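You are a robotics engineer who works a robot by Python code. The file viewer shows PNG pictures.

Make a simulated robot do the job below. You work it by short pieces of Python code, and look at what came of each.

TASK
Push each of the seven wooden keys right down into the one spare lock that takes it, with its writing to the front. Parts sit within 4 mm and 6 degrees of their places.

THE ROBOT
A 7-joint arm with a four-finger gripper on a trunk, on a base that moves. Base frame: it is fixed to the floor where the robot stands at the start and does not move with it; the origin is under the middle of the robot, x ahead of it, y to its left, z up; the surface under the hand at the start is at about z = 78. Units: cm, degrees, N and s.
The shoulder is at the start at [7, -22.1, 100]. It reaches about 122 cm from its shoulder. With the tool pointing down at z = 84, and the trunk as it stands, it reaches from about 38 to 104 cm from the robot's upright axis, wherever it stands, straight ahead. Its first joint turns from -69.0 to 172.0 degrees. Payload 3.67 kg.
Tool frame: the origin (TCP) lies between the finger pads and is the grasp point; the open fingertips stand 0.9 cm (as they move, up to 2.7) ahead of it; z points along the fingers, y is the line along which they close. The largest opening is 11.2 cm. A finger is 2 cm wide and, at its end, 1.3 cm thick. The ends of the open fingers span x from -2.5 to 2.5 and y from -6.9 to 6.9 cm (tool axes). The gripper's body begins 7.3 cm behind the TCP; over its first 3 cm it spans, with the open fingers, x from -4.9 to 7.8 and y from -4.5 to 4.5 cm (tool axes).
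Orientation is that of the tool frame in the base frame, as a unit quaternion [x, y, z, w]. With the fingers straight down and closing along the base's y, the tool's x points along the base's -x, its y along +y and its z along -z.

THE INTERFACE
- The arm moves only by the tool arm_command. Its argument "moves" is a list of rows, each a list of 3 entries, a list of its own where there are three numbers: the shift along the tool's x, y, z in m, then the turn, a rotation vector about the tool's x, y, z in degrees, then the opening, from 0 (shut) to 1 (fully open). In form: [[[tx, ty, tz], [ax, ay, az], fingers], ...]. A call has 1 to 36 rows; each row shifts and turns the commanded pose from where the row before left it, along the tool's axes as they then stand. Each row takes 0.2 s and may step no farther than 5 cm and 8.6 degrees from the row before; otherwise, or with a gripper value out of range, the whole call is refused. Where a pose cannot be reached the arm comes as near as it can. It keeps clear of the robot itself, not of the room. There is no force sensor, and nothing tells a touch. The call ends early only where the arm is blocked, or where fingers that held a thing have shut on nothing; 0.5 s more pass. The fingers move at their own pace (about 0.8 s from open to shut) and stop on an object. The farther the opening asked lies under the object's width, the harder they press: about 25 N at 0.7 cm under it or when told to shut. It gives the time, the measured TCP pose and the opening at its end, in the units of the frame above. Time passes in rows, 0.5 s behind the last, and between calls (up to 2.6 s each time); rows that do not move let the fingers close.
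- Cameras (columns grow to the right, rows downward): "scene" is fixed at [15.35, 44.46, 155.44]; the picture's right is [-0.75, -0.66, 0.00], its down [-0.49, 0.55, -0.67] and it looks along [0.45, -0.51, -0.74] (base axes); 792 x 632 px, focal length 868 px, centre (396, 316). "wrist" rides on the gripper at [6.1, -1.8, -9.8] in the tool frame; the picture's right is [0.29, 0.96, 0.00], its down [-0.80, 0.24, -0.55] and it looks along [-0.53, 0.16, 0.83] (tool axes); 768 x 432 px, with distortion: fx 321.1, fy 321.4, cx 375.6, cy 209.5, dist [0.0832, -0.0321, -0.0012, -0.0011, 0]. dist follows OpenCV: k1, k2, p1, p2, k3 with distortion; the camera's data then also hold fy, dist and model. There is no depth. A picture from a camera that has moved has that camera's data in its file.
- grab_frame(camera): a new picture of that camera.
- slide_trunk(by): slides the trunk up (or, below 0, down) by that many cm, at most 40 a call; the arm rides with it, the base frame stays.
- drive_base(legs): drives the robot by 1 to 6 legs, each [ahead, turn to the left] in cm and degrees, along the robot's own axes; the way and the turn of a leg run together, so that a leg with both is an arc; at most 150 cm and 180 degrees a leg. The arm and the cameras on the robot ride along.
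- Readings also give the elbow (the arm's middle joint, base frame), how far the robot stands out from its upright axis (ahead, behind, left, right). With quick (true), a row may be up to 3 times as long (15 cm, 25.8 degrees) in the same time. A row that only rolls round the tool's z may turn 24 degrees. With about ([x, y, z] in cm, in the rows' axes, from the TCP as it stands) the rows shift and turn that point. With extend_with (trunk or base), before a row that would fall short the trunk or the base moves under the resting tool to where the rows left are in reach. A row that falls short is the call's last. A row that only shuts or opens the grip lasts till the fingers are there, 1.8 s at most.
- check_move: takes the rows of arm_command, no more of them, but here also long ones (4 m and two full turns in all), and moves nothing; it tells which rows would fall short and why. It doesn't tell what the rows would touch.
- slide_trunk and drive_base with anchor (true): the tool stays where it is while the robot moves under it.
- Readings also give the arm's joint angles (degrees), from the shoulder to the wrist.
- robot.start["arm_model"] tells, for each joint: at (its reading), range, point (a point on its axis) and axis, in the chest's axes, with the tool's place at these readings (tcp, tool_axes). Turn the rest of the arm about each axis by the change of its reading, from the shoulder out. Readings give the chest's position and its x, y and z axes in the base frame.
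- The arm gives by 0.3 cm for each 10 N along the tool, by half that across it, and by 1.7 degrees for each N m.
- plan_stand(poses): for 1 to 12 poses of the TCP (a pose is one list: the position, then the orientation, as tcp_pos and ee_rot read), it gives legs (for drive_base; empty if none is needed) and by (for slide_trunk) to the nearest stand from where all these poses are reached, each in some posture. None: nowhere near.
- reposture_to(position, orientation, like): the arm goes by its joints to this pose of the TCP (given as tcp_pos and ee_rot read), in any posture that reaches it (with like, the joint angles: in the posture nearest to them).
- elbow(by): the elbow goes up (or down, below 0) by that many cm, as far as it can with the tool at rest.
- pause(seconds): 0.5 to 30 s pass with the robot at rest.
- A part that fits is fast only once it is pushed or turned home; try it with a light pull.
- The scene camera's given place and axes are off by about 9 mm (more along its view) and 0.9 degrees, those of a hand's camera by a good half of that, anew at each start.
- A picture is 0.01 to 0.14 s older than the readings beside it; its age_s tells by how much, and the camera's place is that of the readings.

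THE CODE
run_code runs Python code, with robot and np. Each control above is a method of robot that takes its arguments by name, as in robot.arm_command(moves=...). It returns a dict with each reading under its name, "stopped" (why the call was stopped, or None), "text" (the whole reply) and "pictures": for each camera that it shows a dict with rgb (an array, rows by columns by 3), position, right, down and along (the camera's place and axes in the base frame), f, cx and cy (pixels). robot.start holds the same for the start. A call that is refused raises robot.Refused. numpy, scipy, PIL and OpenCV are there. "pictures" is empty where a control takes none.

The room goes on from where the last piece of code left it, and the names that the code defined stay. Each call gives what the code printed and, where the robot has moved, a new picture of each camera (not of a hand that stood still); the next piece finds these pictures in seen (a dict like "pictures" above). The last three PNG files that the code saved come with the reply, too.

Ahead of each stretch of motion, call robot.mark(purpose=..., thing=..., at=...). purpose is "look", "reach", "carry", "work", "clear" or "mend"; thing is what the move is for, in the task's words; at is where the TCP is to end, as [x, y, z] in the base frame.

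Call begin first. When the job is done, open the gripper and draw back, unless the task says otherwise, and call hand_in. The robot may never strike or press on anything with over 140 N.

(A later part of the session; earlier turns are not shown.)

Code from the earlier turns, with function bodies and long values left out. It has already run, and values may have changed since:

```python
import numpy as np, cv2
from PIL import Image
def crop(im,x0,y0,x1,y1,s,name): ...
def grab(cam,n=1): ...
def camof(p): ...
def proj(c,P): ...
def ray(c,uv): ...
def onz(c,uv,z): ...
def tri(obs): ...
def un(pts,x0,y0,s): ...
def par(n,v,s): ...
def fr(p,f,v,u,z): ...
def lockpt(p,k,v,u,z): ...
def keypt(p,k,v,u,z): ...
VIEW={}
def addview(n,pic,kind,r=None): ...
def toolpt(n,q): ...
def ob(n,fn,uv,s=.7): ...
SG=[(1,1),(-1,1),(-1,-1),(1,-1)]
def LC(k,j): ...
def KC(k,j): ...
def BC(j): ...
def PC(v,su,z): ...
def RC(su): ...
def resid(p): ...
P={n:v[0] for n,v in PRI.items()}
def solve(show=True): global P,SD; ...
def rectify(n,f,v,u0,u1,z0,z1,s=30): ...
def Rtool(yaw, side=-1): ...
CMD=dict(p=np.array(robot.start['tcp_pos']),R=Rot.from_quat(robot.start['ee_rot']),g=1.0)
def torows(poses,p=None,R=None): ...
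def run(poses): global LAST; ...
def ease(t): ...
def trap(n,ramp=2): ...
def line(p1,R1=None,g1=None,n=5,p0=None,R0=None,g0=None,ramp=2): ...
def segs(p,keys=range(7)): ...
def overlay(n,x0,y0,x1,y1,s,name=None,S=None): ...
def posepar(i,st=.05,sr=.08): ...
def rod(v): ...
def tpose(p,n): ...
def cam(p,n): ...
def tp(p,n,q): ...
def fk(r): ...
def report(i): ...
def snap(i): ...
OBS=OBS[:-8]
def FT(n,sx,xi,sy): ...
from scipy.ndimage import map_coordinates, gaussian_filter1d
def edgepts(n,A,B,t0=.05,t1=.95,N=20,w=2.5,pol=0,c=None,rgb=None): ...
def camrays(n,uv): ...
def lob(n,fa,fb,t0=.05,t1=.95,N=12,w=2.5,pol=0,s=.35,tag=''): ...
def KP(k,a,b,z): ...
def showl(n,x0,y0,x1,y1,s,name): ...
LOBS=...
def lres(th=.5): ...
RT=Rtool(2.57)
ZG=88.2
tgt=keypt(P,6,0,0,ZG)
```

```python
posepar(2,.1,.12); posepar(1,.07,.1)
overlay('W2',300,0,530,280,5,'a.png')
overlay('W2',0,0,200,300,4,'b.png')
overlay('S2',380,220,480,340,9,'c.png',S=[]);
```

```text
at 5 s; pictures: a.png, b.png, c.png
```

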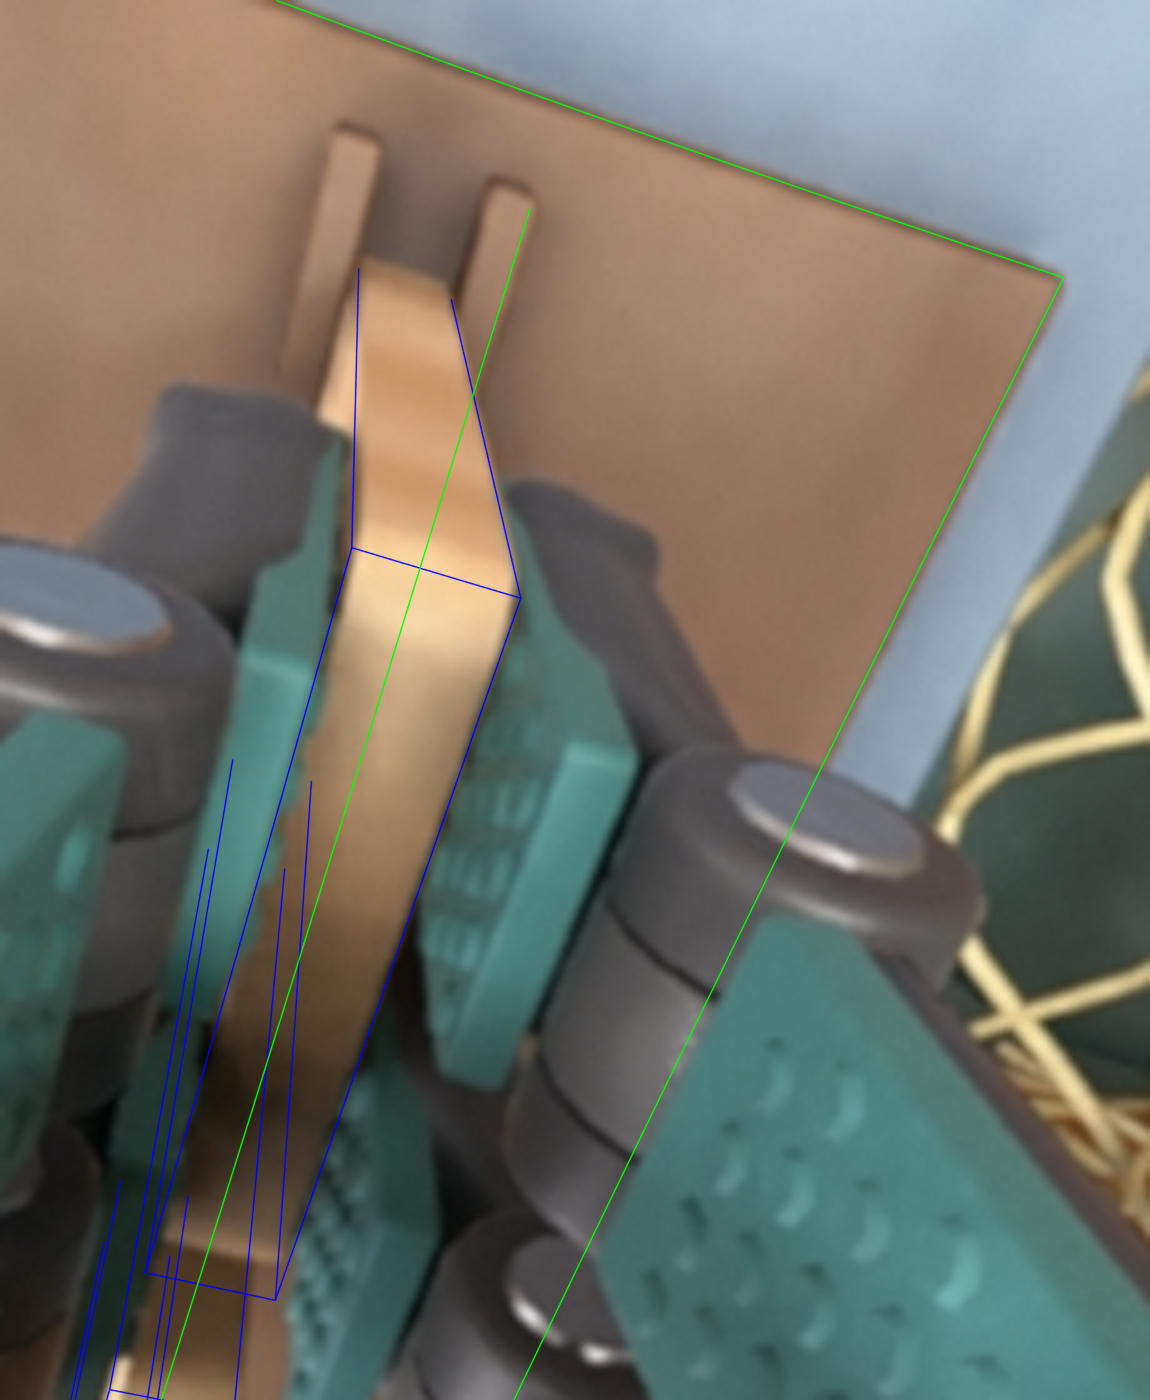

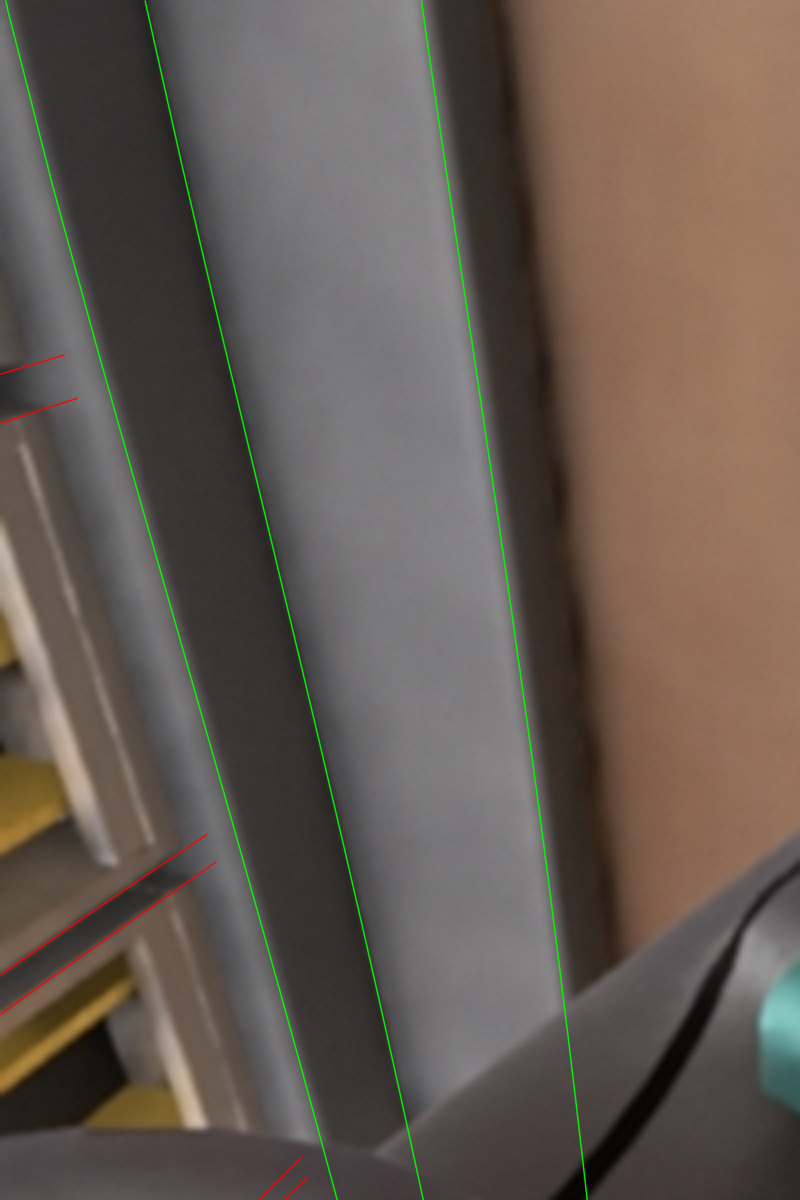

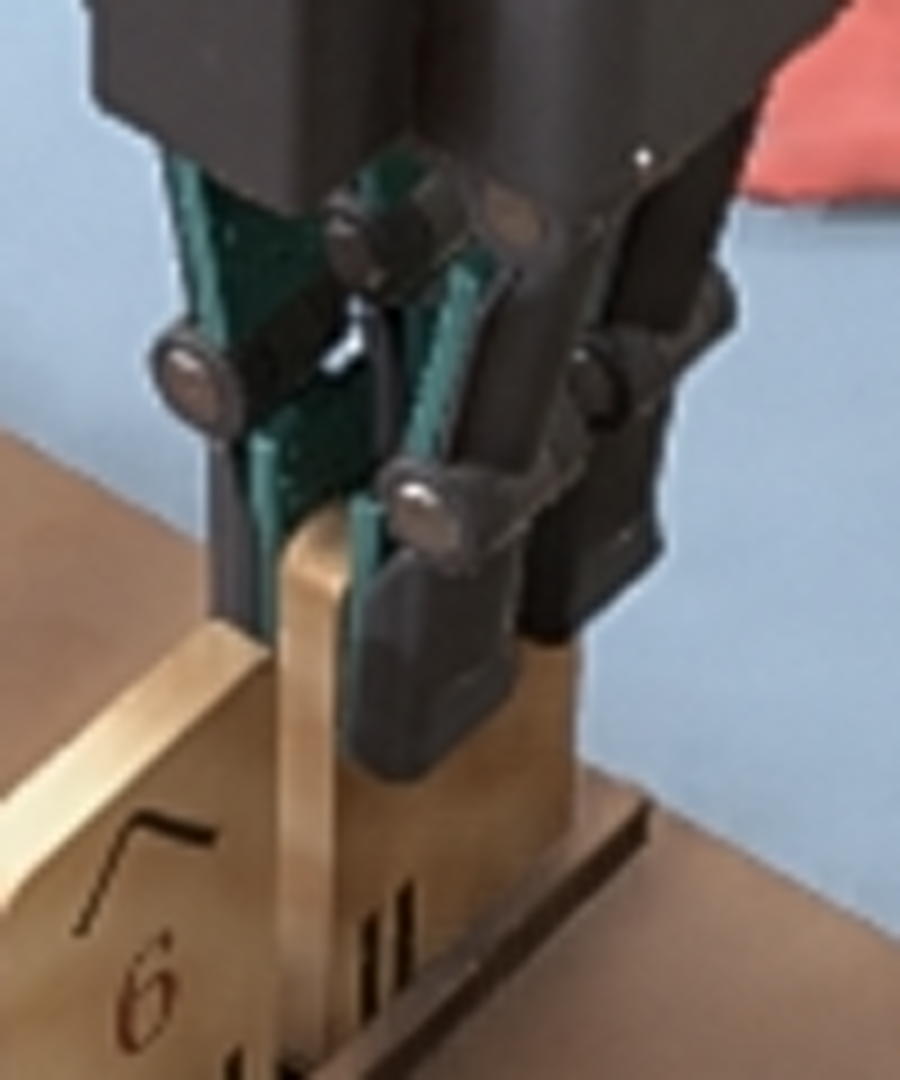

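```python
from scipy.interpolate import BSpline
ob('W2',BC(2),un([(1062,276)],300,0,5)); ob('W2',RC(-1),un([(537,198)],300,0,5),1)
lob('W2',BC(2),BC(1),.01,.12,10,tag='bfront'); lob('W2',BC(2),BC(1),.46,.6,10,w=3,tag='bfront')
lob('W2',PC('pf',-1,'pz'),PC('pf',1,'pz'),.03,.3,24,w=3.5,tag='pf',pol=1); lob('W2',PC('qf',-1,'qz'),PC('qf',1,'qz'),.03,.36,24,w=3.5,tag='qf',pol=1)
lob('W2',KP(5,-1,1,'kz'),KP(5,-1,-1,'kz'),.15,.7,8,tag='ktf5');lob('W2',KP(4,-1,1,'kz'),KP(4,-1,-1,'kz'),.6,.85,4,tag='ktf4')
solve(); lres(); print({n:round(v,2) for n,v in P.items() if n[0]=='W'})
def w2r(q):
    a=np.radians(P['la']); d=np.array(q)-[P['lx'],P['ly'],0]; return np.array([np.cos(a)*d[0]+np.sin(a)*d[1],-np.sin(a)*d[0]+np.cos(a)*d[1],d[2]])
def r2w(q): return fr(P,'l',*q)
def spline(cp,step=3.0,ramp=3):
    cp=np.array(cp,float); k=min(3,len(cp)-1); t=np.r_[[0]*k,np.linspace(0,1,len(cp)-k+1),[1]*k]
    Q=BSpline(t,cp,k)(np.linspace(0,1,600)); L=np.r_[0,np.cumsum(np.linalg.norm(np.diff(Q,axis=0),axis=1))]
    n=int(np.ceil(L[-1]/step))+ramp; s=trap(n,ramp)*L[-1]
    return np.stack([np.interp(s,L,Q[:,i]) for i in range(3)],1)
RACK=set(range(7)); DONE=set()
def boxes(skipk=None,skipl=None):
    B=[]
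    for k in RACK-{skipk}:
        c=w2r(keypt(P,k,0,0,0)); B.append((f'k{k}',c+[-.45,-2.6,78.9],c+[.45,2.6,88.5]))
    for k in range(7):
        c=w2r(lockpt(P,k,0,0,0)); B.append((f'l{k}',c+[-.85,-2.95,80],c+[.85,2.95,86.7]))
        if k in DONE and k!=skipl: B.append((f'd{k}',c+[-.45,-2.6,80],c+[.45,2.6,92.2]))
    c=w2r(keypt(P,3,0,0,0))
    return B
def clear(path,lo,hi,**kw):
    out=[]
    for a,b in zip(path[:-1],path[1:]):
        best=(99,'')
        for s in np.linspace(0,1,6):
            q=a+(b-a)*s
            for n,l,h in boxes(**kw): best=min(best,(float(np.linalg.norm(np.maximum(0,np.maximum(l-(q+hi),(q+lo)-h)))),n))
        out.append(f'{best[0]:.1f}{best[1]}')
    return ' '.join(out)
def carrypath(k,end):
    a=w2r(CMD['p']); b=w2r(end); du=abs(b[1]-a[1]); zt=98.8+min(du,20)*.08
    cp=[a,a+[0,0,5],[a[0]+1.5,a[1],zt-.5],[b[0]-7.5,b[1],zt+.7],[b[0]-2.5,b[1],zt],[b[0],b[1],b[2]+1.8],b]
    Q=spline(cp); print(clear(np.vstack([a,Q]),np.array([-.45,-2.6,-9.3]),np.array([.45,2.6,.3]),skipk=k)); return Q
Q=carrypath(6,lockpt(P,3,0,0,96.9)); print(Q)
```

```text
none W2 ktf4
rms 0.3867951024738549
st0 0.60±0.25; sr0 -0.36±0.13; wt0 0.39±0.03; wr0 -0.10±0.09; st1 -0.24±0.24; sr1 -0.17±0.15; wt1 0.43±0.09; wr1 0.23±0.14; st2 0.23±0.40; sr2 0.06±0.15; wt2 1.59±0.15; wr2 0.43±0.13; bx 64.65±0.09; by 10.82±0.11; ba 2.57±0.17; bz 78.89±0.20; bw 23.42±0.10; bd 14.90±0.07; lx 71.57±0.10; ly 11.15±0.11; la 2.56±0.18; lz 86.67±0.18; lp 6.38±0.03; lw 2.95±0.01; ld 0.84±0.01; pz 80.33±0.21; pf -3.89±0.05; pb 3.98±0.11; pw 22.66±0.10; qz 81.99±0.21; qf -1.22±0.06; qb 1.44±0.11; kx 56.17±0.07; ky 10.47±0.11; ka 2.61±0.18; kz 88.48±0.18; kw 2.60±0.02; kd 0.46±0.01; rz 79.78±0.21; rf -0.96±0.04; rw 22.68±0.10; fx1 2.47±0.03; fx0 0.50±0.02; ku0 19.09±0.09; kv0 0.02±0.03;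 lu0 0.00±0.02; lv0 0.00±0.02; ku1 12.67±0.07; kv1 0.01±0.03; lu1 -0.01±0.02; lv1 -0.00±0.02; ku2 6.30±0.05; kv2 0.01±0.02; lu2 -0.00±0.02; lv2 -0.00±0.02; ku3 -0.07±0.05; kv3 -0.00±0.02; lu3 -0.00±0.02; lv3 -0.01±0.02; ku4 -6.44±0.06; kv4 -0.01±0.02; lu4 -0.01±0.02; lv4 -0.01±0.01; ku5 -12.76±0.08; kv5 -0.01±0.02; lu5 0.00±0.01; lv5 0.01±0.01; ku6 -19.13±0.10; kv6 -0.02±0.03; lu6 0.00±0.02; lv6 0.01±0.01; fy0 5.59±0.04; fz0 0.92±0.16; fy1 2.20±0.02; fz1 2.60±0.16
S0 bback [-0.768 -0.579 -0.337]
W1 bback [-0.822 -0.732 -0.734]
S0 kright2 [0.712 0.398 0.289]
W0 lock31 [0.575 0.496 0.612]
W0 lock41 [0.478 0.499 0.516]
W0 lock43 [0.48  0.499 0.414]
S0 kleft5 [0.409 0.789 0.77 ]
{'W0t0': np.float64(0.01), 'W0r0': np.float64(0.08), 'W0t1': np.float64(0.04), 'W0r1': np.float64(0.08), 'W0t2': np.float64(0.03), 'W0r2': np.float64(0.05), 'W1t0': np.float64(-0.02), 'W1r0': np.float64(0.14), 'W1t1': np.float64(-0.09), 'W1r1': np.float64(-0.05), 'W1t2': np.float64(-0.05), 'W1r2': np.float64(-0.04), 'W2t0': np.float64(0.03), 'W2r0': np.float64(-0.01), 'W2t1': np.float64(0.02), 'W2r1': np.float64(-0.06), 'W2t2': np.float64(-0.02), 'W2r2': np.float64(-0.07)}
1.1k5 1.1k5 1.0k5 0.6k5 0.2k5 0.7k5 2.0k5 3.3k5 4.4k5 5.5k4 6.6k3 6.0l3 4.1l3 2.8l3 1.6l3 0.9l3
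[[-15.398 -19.102  88.903]
 [-15.354 -19.092  90.31 ]
 [-15.184 -19.004  92.411]
 [-14.688 -18.519  95.129]
 [-13.826 -17.17   97.413]
 [-12.807 -14.987  98.837]
 [-11.802 -12.491  99.649]
 [-10.791  -9.914 100.153]
 [ -9.737  -7.325 100.468]
 [ -8.583  -4.765 100.651]
 [ -7.181  -2.331 100.727]
 [ -5.14   -0.439 100.613]
 [ -2.479  -0.002  99.95 ]
 [ -0.708  -0.002  98.837]
 [ -0.076  -0.002  97.599]
 [ -0.005  -0.002  96.9  ]]
at 5 s; pictures: none, as the robot has not moved
```

```python
def carrypath(k,end):
    a=w2r(CMD['p']); b=w2r(end); du=b[1]-a[1]
    cp=[a,a+[0,0,5],[a[0]+2.2,a[1],97.5],[a[0]+6,a[1]+.12*du,100],[b[0]-6,b[1],100.2],[b[0]-1.8,b[1],99.5],[b[0],b[1],b[2]+1.6],b]
    Q=spline(cp); print(clear(np.vstack([a,Q]),np.array([-.45,-2.6,-9.3]),np.array([.45,2.6,.3]),skipk=k)); return Q
Q=carrypath(6,lockpt(P,3,0,0,96.9)); print(Q)
```

```text
1.1k5 1.1k5 1.1k5 1.1k5 1.1k5 1.9k5 3.8k5 5.2k5 6.2k5 6.9k5 6.5l3 5.5l3 3.8l3 2.8l3 1.6l3 0.9l3
[[-15.395 -19.102  88.905]
 [-15.329 -19.101  90.314]
 [-15.059 -19.087  92.411]
 [-14.217 -18.985  95.093]
 [-12.659 -18.549  97.385]
 [-10.865 -17.092  98.919]
 [ -9.583 -14.681  99.573]
 [ -8.694 -12.021  99.858]
 [ -7.931  -9.31  100.005]
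 [ -7.173  -6.594 100.072]
 [ -6.316  -3.907 100.073]
 [ -5.066  -1.391  99.978]
 [ -2.748  -0.022  99.564]
 [ -0.801  -0.002  98.774]
 [ -0.075  -0.002  97.6  ]
 [ -0.005  -0.002  96.9  ]]
at 5 s; pictures: none, as the robot has not moved
```

```python
robot.mark(purpose='carry',thing='wooden key 7',at=[float(x) for x in r2w(Q[-1])])
r=run([(r2w(q),RT,0.0) for q in Q]); RACK.discard(6)
snap(3); posepar(3,.1,.12)
def heldsegs(n,dx=0,dy=0,zb=9.3):
    c=lambda a,b,z: tp(P,n,[dx+b*P['kw'],dy+a*.45,z]); S=[]
    for j in range(4):
        S+= [(c(*SG[j],zb),c(*SG[(j+1)%4],zb),(0,255,255)),(c(*SG[j],zb),c(*SG[j],-.3),(0,255,255))]
    return S
overlay('W3',290,0,480,160,7,'a.png',S=segs(P,RACK)+heldsegs('W3'))
overlay('S3',130,220,270,380,8,'b.png',S=segs(P,RACK)+heldsegs('W3'));
```

```text
stopped None t 8.8 tcp [71.61, 11.19, 96.96] cmd [71.564 11.152 96.9  ] err [0.046 0.038 0.06 ] rot err [ 0.     0.    -0.139] open 0.92
 joints [131.2, 9.9, 57.1, 91.3, -47.2, -70.8, -30.9] chest [0.01, 0.03, 99.86] elbow [47.06, -28.17, 132.65]
3 read [0.046 0.038 0.06 ] cam [-0.016  0.021  0.017] fk [ 0.01   0.167 -0.004] | rot read [ 0.     0.    -0.139] cam [-0.037  0.012 -0.207] fk [ 0.03  -0.006 -0.081]
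at 9 s; pictures: scene, wrist, a.png, b.png
```

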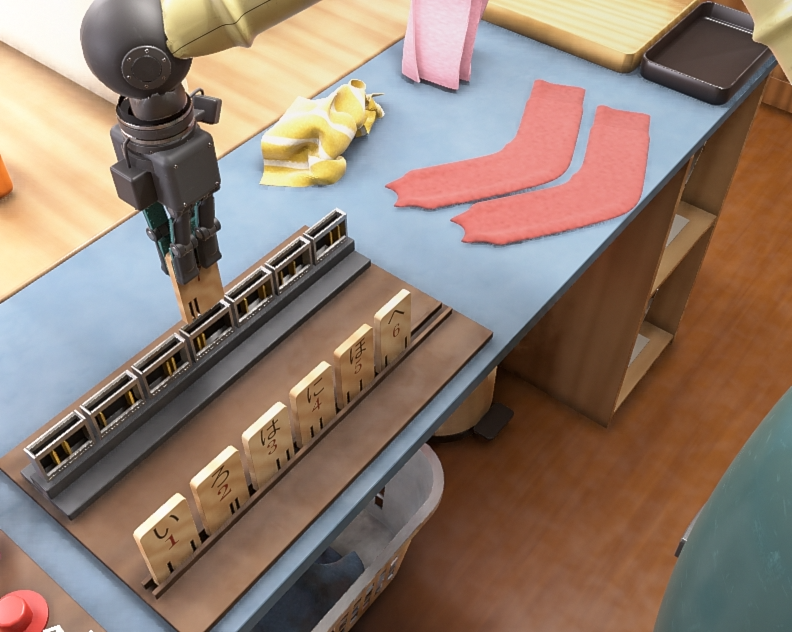

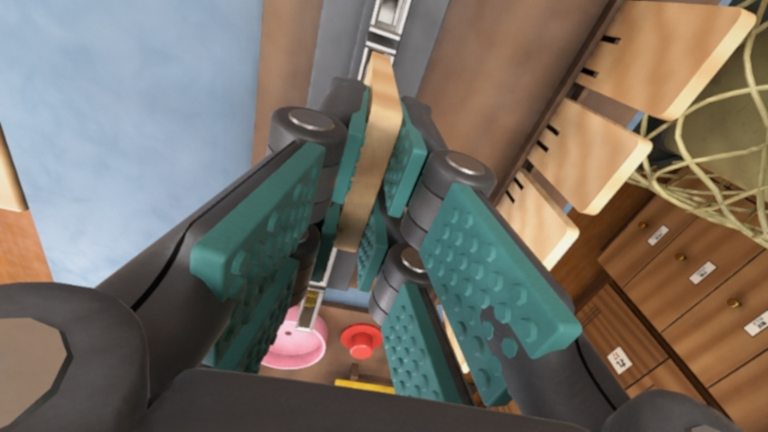

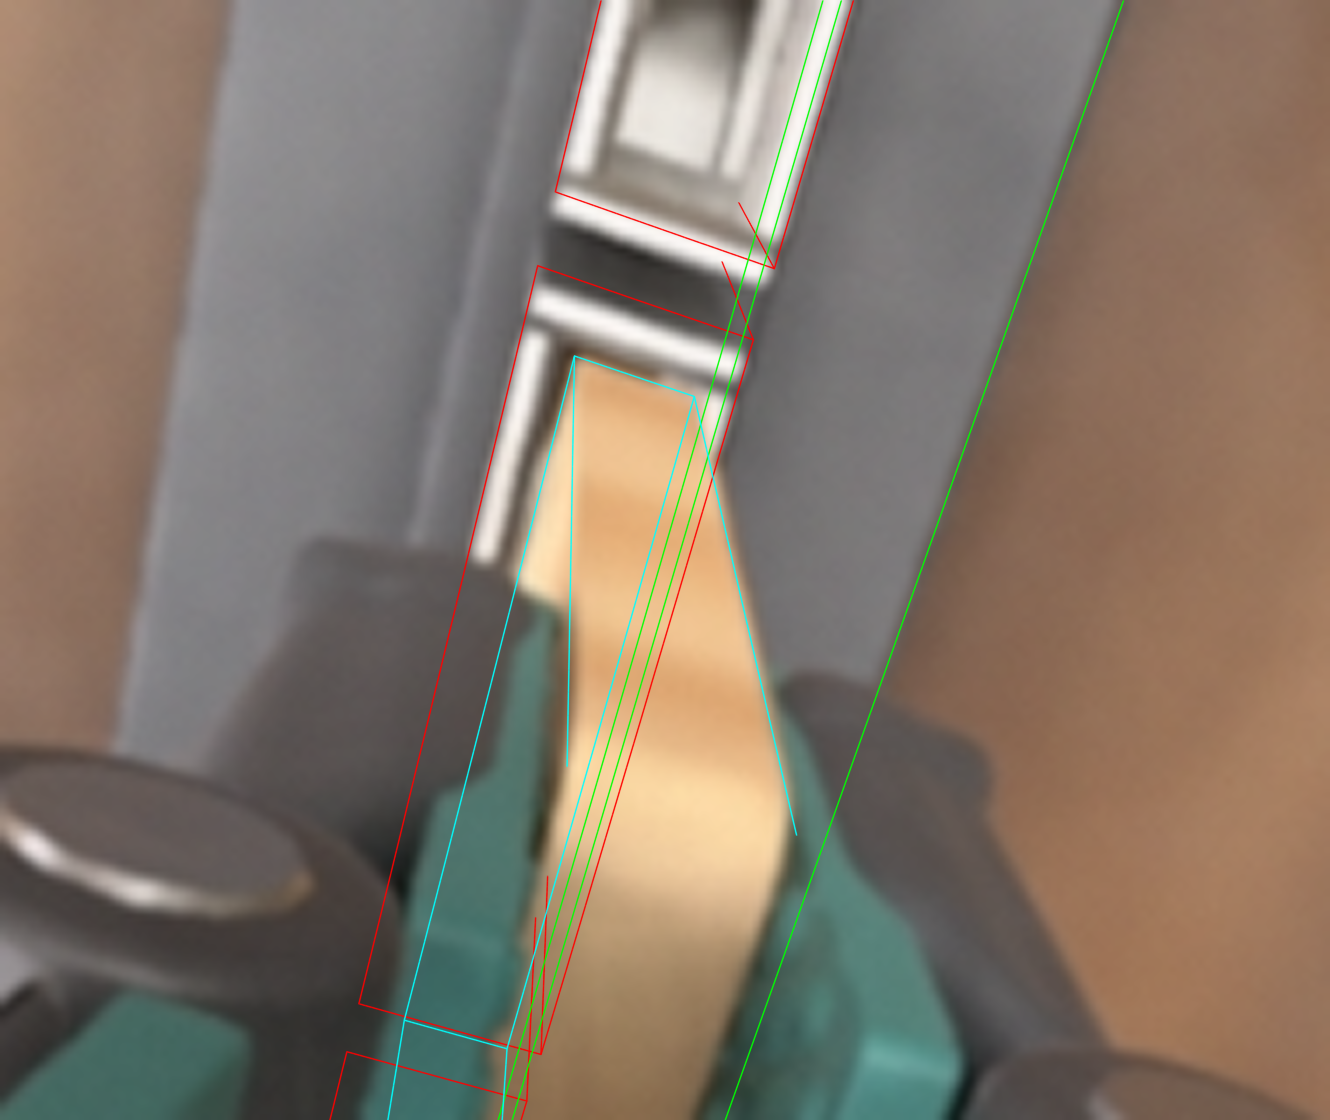

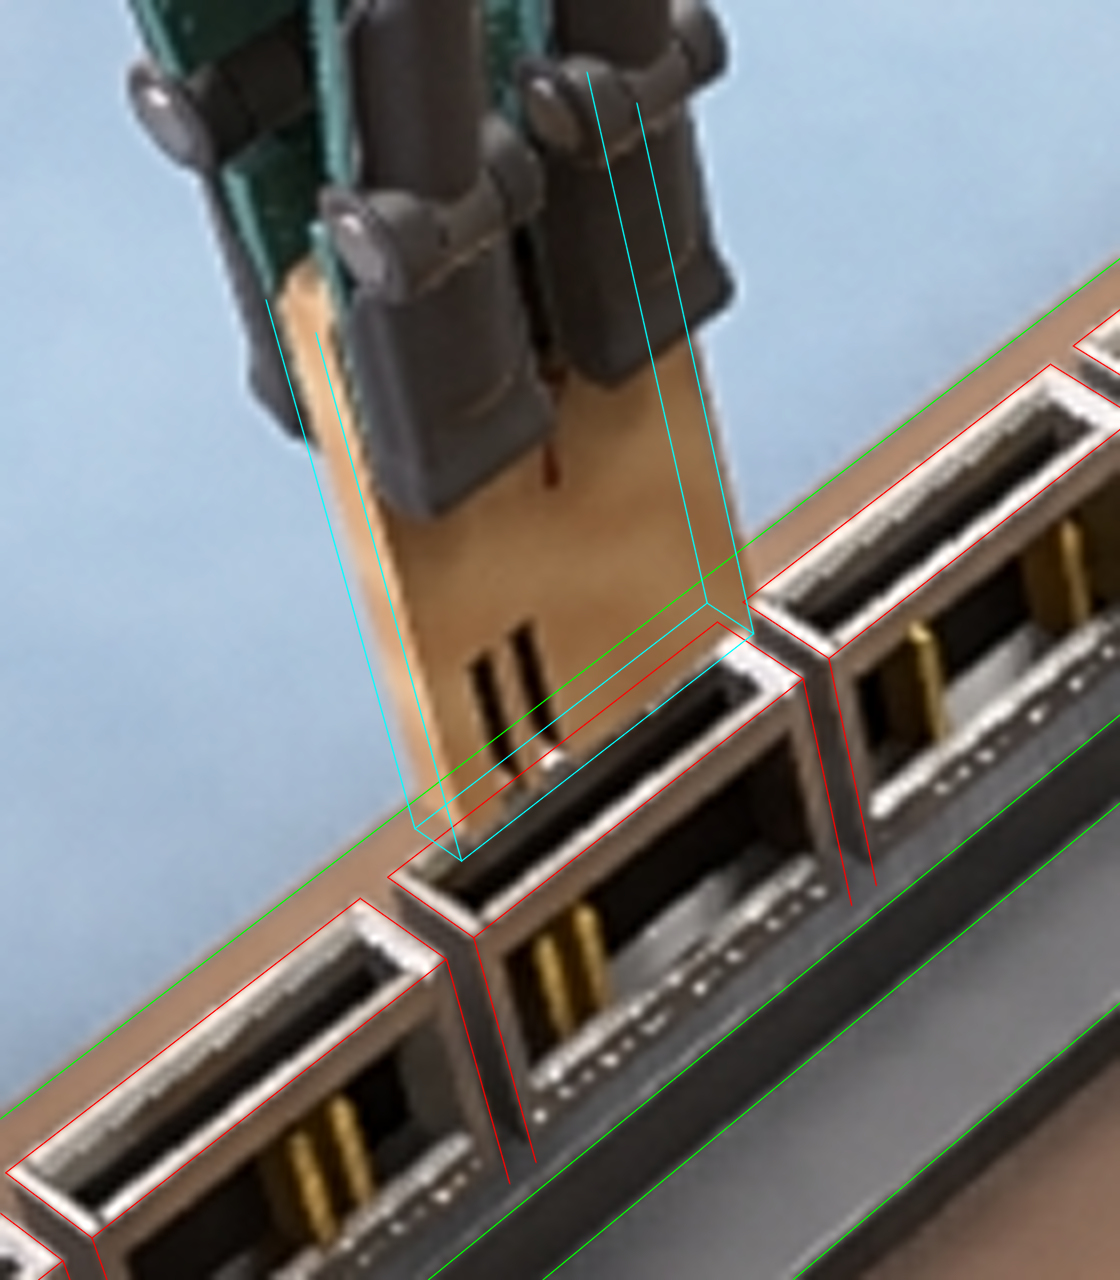

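```python
def heldpar(k):
    for n,v,s in[('x',0,.2),('y',0,.05),('z',-.3,.15),('a',0,.4),('b',0,.3),('c',0,.2)]: par(f'H{k}{n}',v,s); P.setdefault(f'H{k}{n}',v)
def hpt(p,k,n,q):
    return tp(p,n,np.array([p[f'H{k}x'],p[f'H{k}y'],p[f'H{k}z']+2])+rod([p[f'H{k}{c}'] for c in 'abc'])@(np.array(q,float)-[0,0,2]))
def HP(k,n,sx,sy,z): return lambda p: hpt(p,k,n,[sx*p['kw'],sy*p['kd'],z])
def heldobs(k,i):
    heldpar(k); W=f'W{i}'; S=f'S{i}'
    lob(W,HP(k,W,1,1,0),HP(k,W,1,1,9.6),.3,.85,10,w=3,tag='h_nearfront')
    lob(W,HP(k,W,1,1,9.3),HP(k,W,1,-1,9.3),.4,.85,5,w=3,tag='h_nearbot',s=.6)
    lob(W,HP(k,W,1,-1,9.3),HP(k,W,-1,-1,9.3),.08,.25,6,w=2.5,tag='h_backbot',s=.5)
    lob(W,HP(k,W,1,1,0),HP(k,W,-1,1,0),.12,.55,10,w=3,tag='h_top')
    lob(S,HP(k,S,-1,-1,0),HP(k,S,-1,-1,9.6),.35,.85,10,w=3,tag='h_left',s=.4)
    lob(S,HP(k,S,1,1,0),HP(k,S,1,1,9.6),.45,.78,8,w=3,tag='h_right',s=.4)
    lob(S,HP(k,S,-1,1,0),HP(k,S,-1,1,9.6),.4,.85,10,w=2,tag='h_mid',s=.4)
def lockobs(L,i,w=4):
    W=f'W{i}'
    lob(W,LC(L,2),LC(L,3),.15,.85,8,w=w,pol=-1,tag='near'); lob(W,LC(L,3),LC(L,0),.08,.3,8,w=w,pol=-1,tag='back')
    if L<6 and L+1 not in DONE:
        lob(W,LC(L+1,0),LC(L+1,1),.15,.85,8,w=w,pol=-1,tag='nfar'); lob(W,LC(L+1,3),LC(L+1,0),.8,.97,6,w=w,pol=-1,tag='nback'); lob(W,LC(L+1,1),LC(L+1,2),.05,.25,6,w=2.5,pol=-1,tag='nfront')
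heldobs(6,3); lockobs(3,3,4.5)
lob('W3',PC('pf',-1,'pz'),PC('pf',1,'pz'),.37,.48,10,w=3,tag='pf')
for k in(1,2,3):
    lob('W3',KP(k,1,1,'kz'),KP(k,1,1,'rz'),.1,.3,5,w=4,tag=f'kl{k}'); lob('W3',KP(k,-1,1,'kz'),KP(k,-1,-1,'kz'),.2,.8,8,w=4,tag=f'kt{k}')
solve(); lres()
def align(k,L,i):
    c=w2r(lockpt(P,L,0,0,0)); b=w2r(hpt(P,k,f'W{i}',[0,0,9.6]))-c; t=w2r(hpt(P,k,f'W{i}',[0,0,0]))-c
    e=w2r(hpt(P,k,f'W{i}',[-2.6,0,9.6]))-w2r(hpt(P,k,f'W{i}',[2.6,0,9.6]))
    print('bottom (v,u,z)',b,'top',t,'yaw',np.degrees(np.arctan2(-e[0],e[1])))
    print({n:round(float(v),2) for n,v in P.items() if n.startswith(f'H{k}') or n.startswith(f'W{i}t') or n.startswith(f'W{i}r')}); return b
b=align(6,3,3)
showl('W3',290,0,768,280,3,'a.png'); showl('S3',130,220,270,380,7,'b.png')
```

```text
none W3 kl2
rms 0.4393577819690576
st0 0.66±0.21; sr0 -0.42±0.11; wt0 0.39±0.03; wr0 -0.11±0.09; st1 -0.32±0.20; sr1 -0.21±0.13; wt1 0.45±0.08; wr1 0.25±0.12; st2 0.02±0.30; sr2 0.01±0.12; wt2 1.54±0.13; wr2 0.40±0.12; bx 64.64±0.08; by 10.88±0.08; ba 2.61±0.14; bz 78.88±0.16; bw 23.47±0.08; bd 14.93±0.05; lx 71.58±0.07; ly 11.22±0.08; la 2.59±0.15; lz 86.67±0.16; lp 6.39±0.02; lw 2.96±0.01; ld 0.83±0.01; pz 80.24±0.16; pf -3.86±0.02; pb 4.03±0.10; pw 22.71±0.08; qz 81.95±0.17; qf -1.20±0.05; qb 1.47±0.10; kx 56.15±0.06; ky 10.52±0.08; ka 2.65±0.15; kz 88.50±0.15; kw 2.60±0.01; kd 0.46±0.01; rz 79.77±0.18; rf -0.96±0.04; rw 22.72±0.08; fx1 2.47±0.02; fx0 0.50±0.02; ku0 19.12±0.07; kv0 0.01±0.03; lu0 0.00±0.02; lv0 0.00±0.02; ku1 12.68±0.06; kv1 0.02±0.03; lu1 -0.01±0.02; lv1 -0.00±0.02; ku2 6.31±0.05; kv2 0.00±0.02; lu2 -0.00±0.02; lv2 -0.00±0.02; ku3 -0.07±0.04; kv3 -0.00±0.02; lu3 -0.00±0.02; lv3 -0.01±0.01; ku4 -6.46±0.05; kv4 -0.01±0.02; lu4 -0.00±0.01; lv4 -0.00±0.01; ku5 -12.79±0.06; kv5 -0.01±0.02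; lu5 0.00±0.01; lv5 0.01±0.01; ku6 -19.17±0.08; kv6 -0.02±0.03; lu6 -0.00±0.02; lv6 0.01±0.01; fy0 5.60±0.04; fz0 0.89±0.14; fy1 2.20±0.02; fz1 2.57±0.14; H6x 0.04±0.04; H6y -0.01±0.03; H6z -0.27±0.13; H6a -0.07±0.19; H6b -0.02±0.22; H6c -0.03±0.18
S0 bback [-0.775 -0.555 -0.289]
W1 bback [-0.809 -0.72  -0.722]
S0 kright2 [0.68  0.371 0.264]
W0 lock31 [0.574 0.493 0.607]
W0 lock33 [0.65  0.465 0.377]
W0 lock41 [0.555 0.574 0.589]
W0 lock43 [0.482 0.499 0.412]
S0 kleft5 [0.441 0.821 0.803]
W0 lock51 [0.632 0.551 0.466]
W3 kl1 [-1.869  1.636  2.9  ]
W3 kt1 [-0.937 -0.654  0.955]
bottom (v,u,z) [ 0.017 -0.167 87.597] top [ 0.026 -0.176 97.197] yaw 0.025338052897770122
{'W3t0': 0.02, 'W3r0': 0.03, 'W3t1': -0.07, 'W3r1': -0.01, 'W3t2': 0.03, 'W3r2': 0.01, 'H6x': 0.04, 'H6y': -0.01, 'H6z': -0.27, 'H6a': -0.07, 'H6b': -0.02, 'H6c': -0.03}
at 9 s; pictures: a.png, b.png
```

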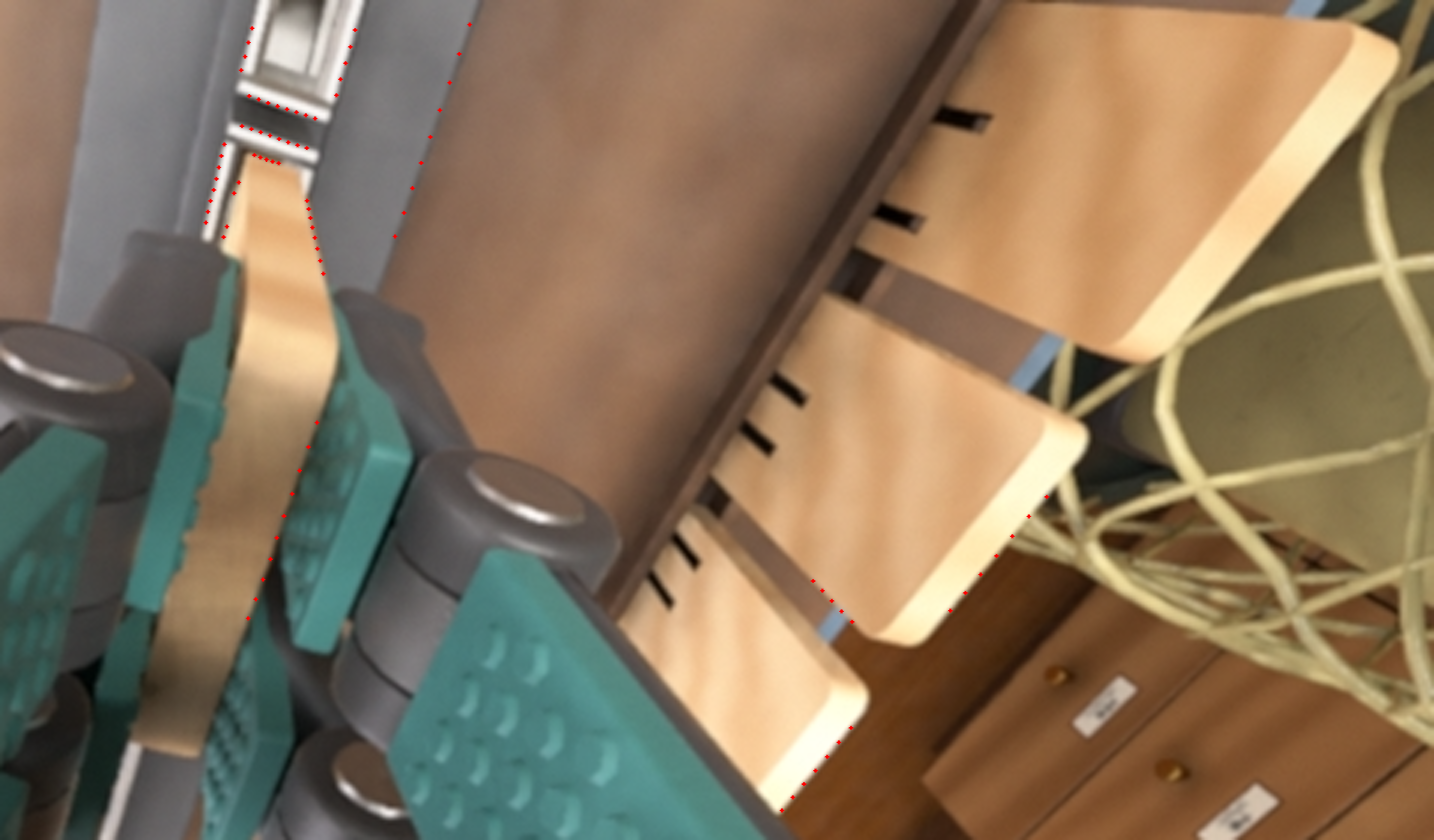

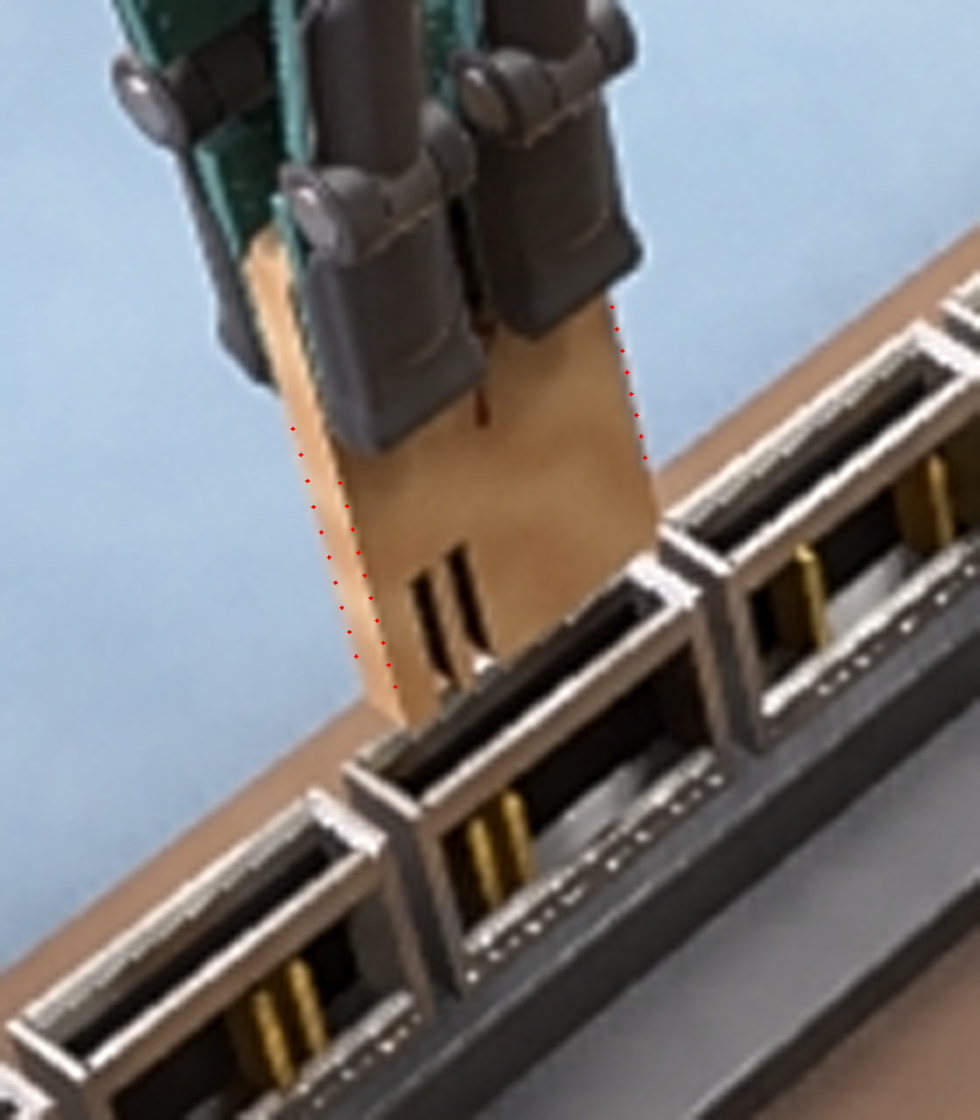

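```python
LOBS=[o for o in LOBS if not(o[0]=='W3' and o[5] in('kl1',))]
q=w2r(CMD['p'])-[b[0],b[1],0]
robot.mark(purpose='work',thing='wooden key 7',at=[float(x) for x in r2w([q[0],q[1],91.5])])
r=run([(r2w([q[0],q[1],z]),RT,0.0) for z in (96.6,96.2,95.7,95.1,94.4,93.7,93.1,92.6,92.3)])
snap(4); posepar(4,.1,.12)
def hsegs(k,n,zb=9.6):
    c=lambda a,b,z: hpt(P,k,n,[b*P['kw'],a*P['kd'],z]); S=[]
    for j in range(4):
        S+= [(c(*SG[j],zb),c(*SG[(j+1)%4],zb),(0,255,255)),(c(*SG[j],zb),c(*SG[j],0),(0,255,255))]
    return S
overlay('S4',150,240,270,380,8,'a.png',S=[]);
Image.fromarray(np.hstack([overlay(n,310,20,440,280,4,S=[]) for n in('W3','W4')])).save('b.png')
```

```text
stopped None t 10.8 tcp [71.5, 11.45, 92.38] cmd [71.539 11.318 92.3  ] err [-0.039  0.132  0.08 ] rot err [ 0.079  0.083 -0.139] open 0.92
 joints [128.9, 9.3, 55.5, 93.0, -49.2, -67.1, -29.5] chest [0.02, 0.03, 99.91] elbow [48.41, -27.48, 131.48]
4 read [-0.039  0.132  0.08 ] cam [ 0.146 -0.004 -0.018] fk [ 0.024  0.125 -0.11 ] | rot read [ 0.079  0.083 -0.139] cam [-0.042  0.16  -0.236] fk [ 0.051  0.123 -0.145]
at 11 s; pictures: scene, wrist, a.png, b.png
```

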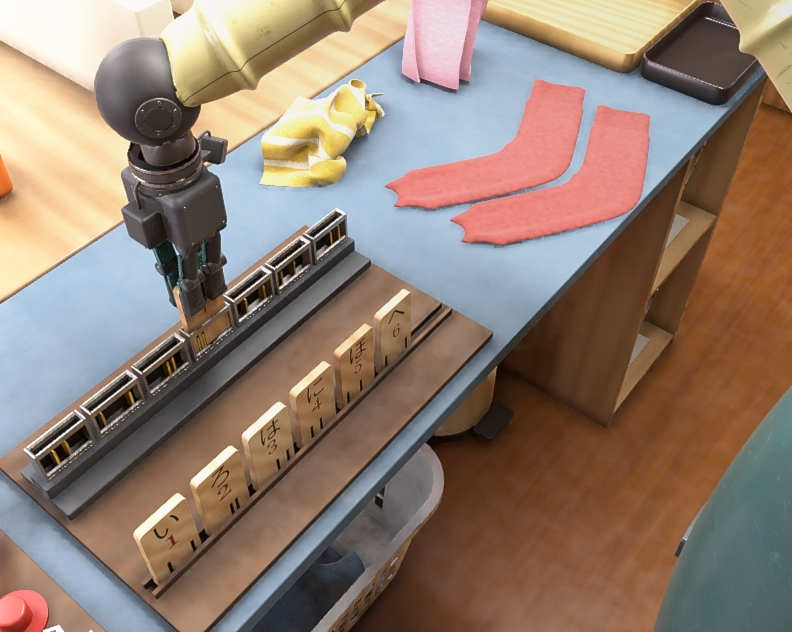

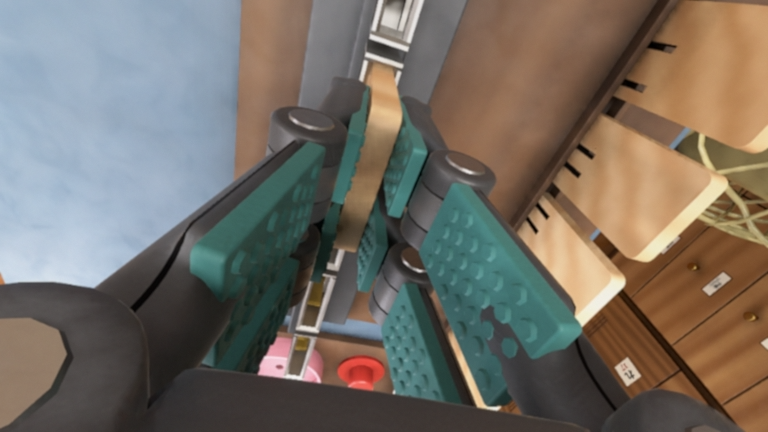

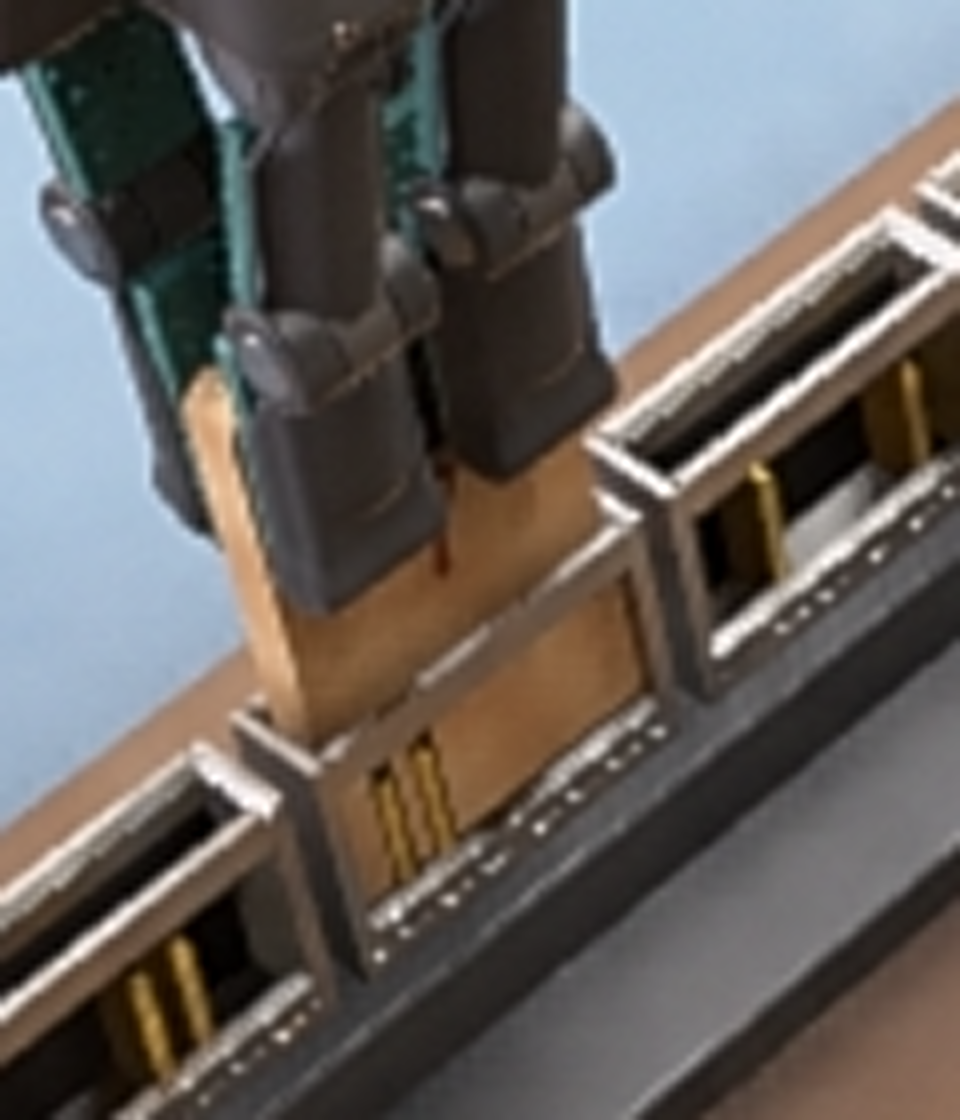

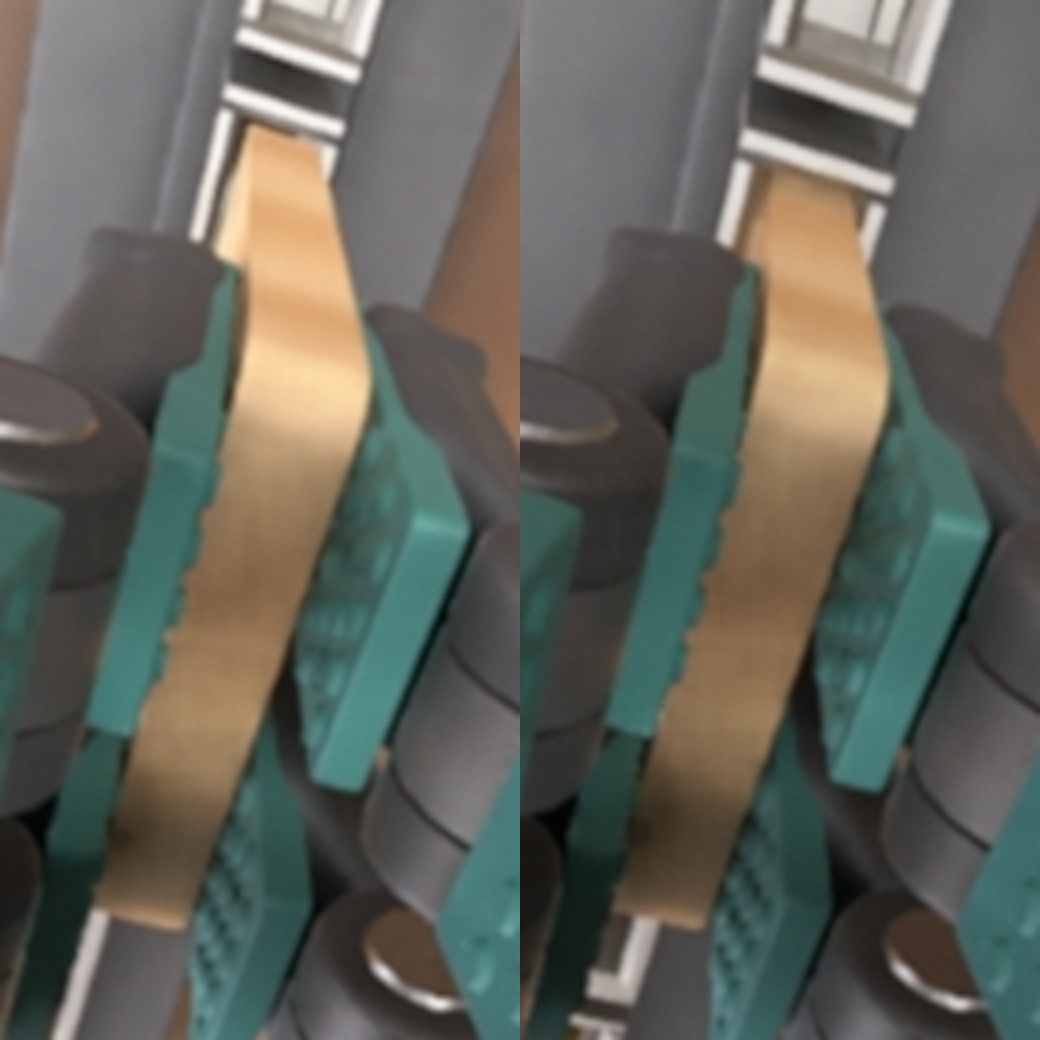

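```python
r=run([(r2w([q[0],q[1],z]),RT,0.0) for z in (92.0,91.7,91.4,91.2)])
snap(5); posepar(5,.1,.12)
def track(n0,n1,pt,hw=(9,9)):
    c=cam(P,n0); uv=proj(c,pt)[0]; dz=proj(c,pt+[0,0,1.])[0]-uv
    a=cv2.cvtColor(VIEW[n0]['rgb'],cv2.COLOR_RGB2GRAY).astype(np.float32); b=cv2.cvtColor(VIEW[n1]['rgb'],cv2.COLOR_RGB2GRAY).astype(np.float32)
    a=cv2.GaussianBlur(a,(0,0),.7); b=cv2.GaussianBlur(b,(0,0),.7)
    sz=(2*hw[0]+1,2*hw[1]+1); T=cv2.getRectSubPix(a,sz,tuple(map(float,uv))).ravel(); best=(-9,)
    m=np.array([-dz[1],dz[0]])/np.linalg.norm(dz)
    for z in np.arange(-1.6,1.6,.01):
        for e in np.arange(-1,1.01,.25):
            best=max(best,(round(float(np.corrcoef(T,cv2.getRectSubPix(b,sz,tuple(map(float,uv+dz*z+m*e))).ravel())[0,1]),4),round(float(z),2),float(e)))
    return best
print('hand',track('S4','S5',tp(P,'W4',[-2.6,1.4,-2.3])),track('S4','S5',tp(P,'W4',[-2.6,-1.4,-2.3]),(5,5)))
Image.fromarray(np.hstack([overlay(n,160,260,250,375,8,S=[]) for n in('S4','S5')])).save('a.png')
Image.fromarray(np.hstack([overlay(n,310,20,440,280,4,S=[]) for n in('W4','W5')])).save('b.png')
```

```text
stopped None t 11.9 tcp [71.66, 11.4, 91.88] cmd [71.539 11.318 91.2  ] err [0.121 0.082 0.68 ] rot err [ 0.166 -0.158 -0.139] open 0.92
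 joints [128.3, 9.5, 55.7, 93.2, -50.0, -66.8, -29.0] chest [-0.04, 0.0, 99.94] elbow [48.93, -27.98, 130.51]
5 read [0.121 0.082 0.68 ] cam [0.008 0.08  0.622] fk [0.046 0.063 0.485] | rot read [ 0.166 -0.158 -0.139] cam [ 0.217 -0.013 -0.251] fk [ 0.194 -0.025 -0.231]
hand (0.9893, -0.58, 0.0) (0.9978, -0.57, 0.0)
at 12 s; pictures: scene, wrist, a.png, b.png
```

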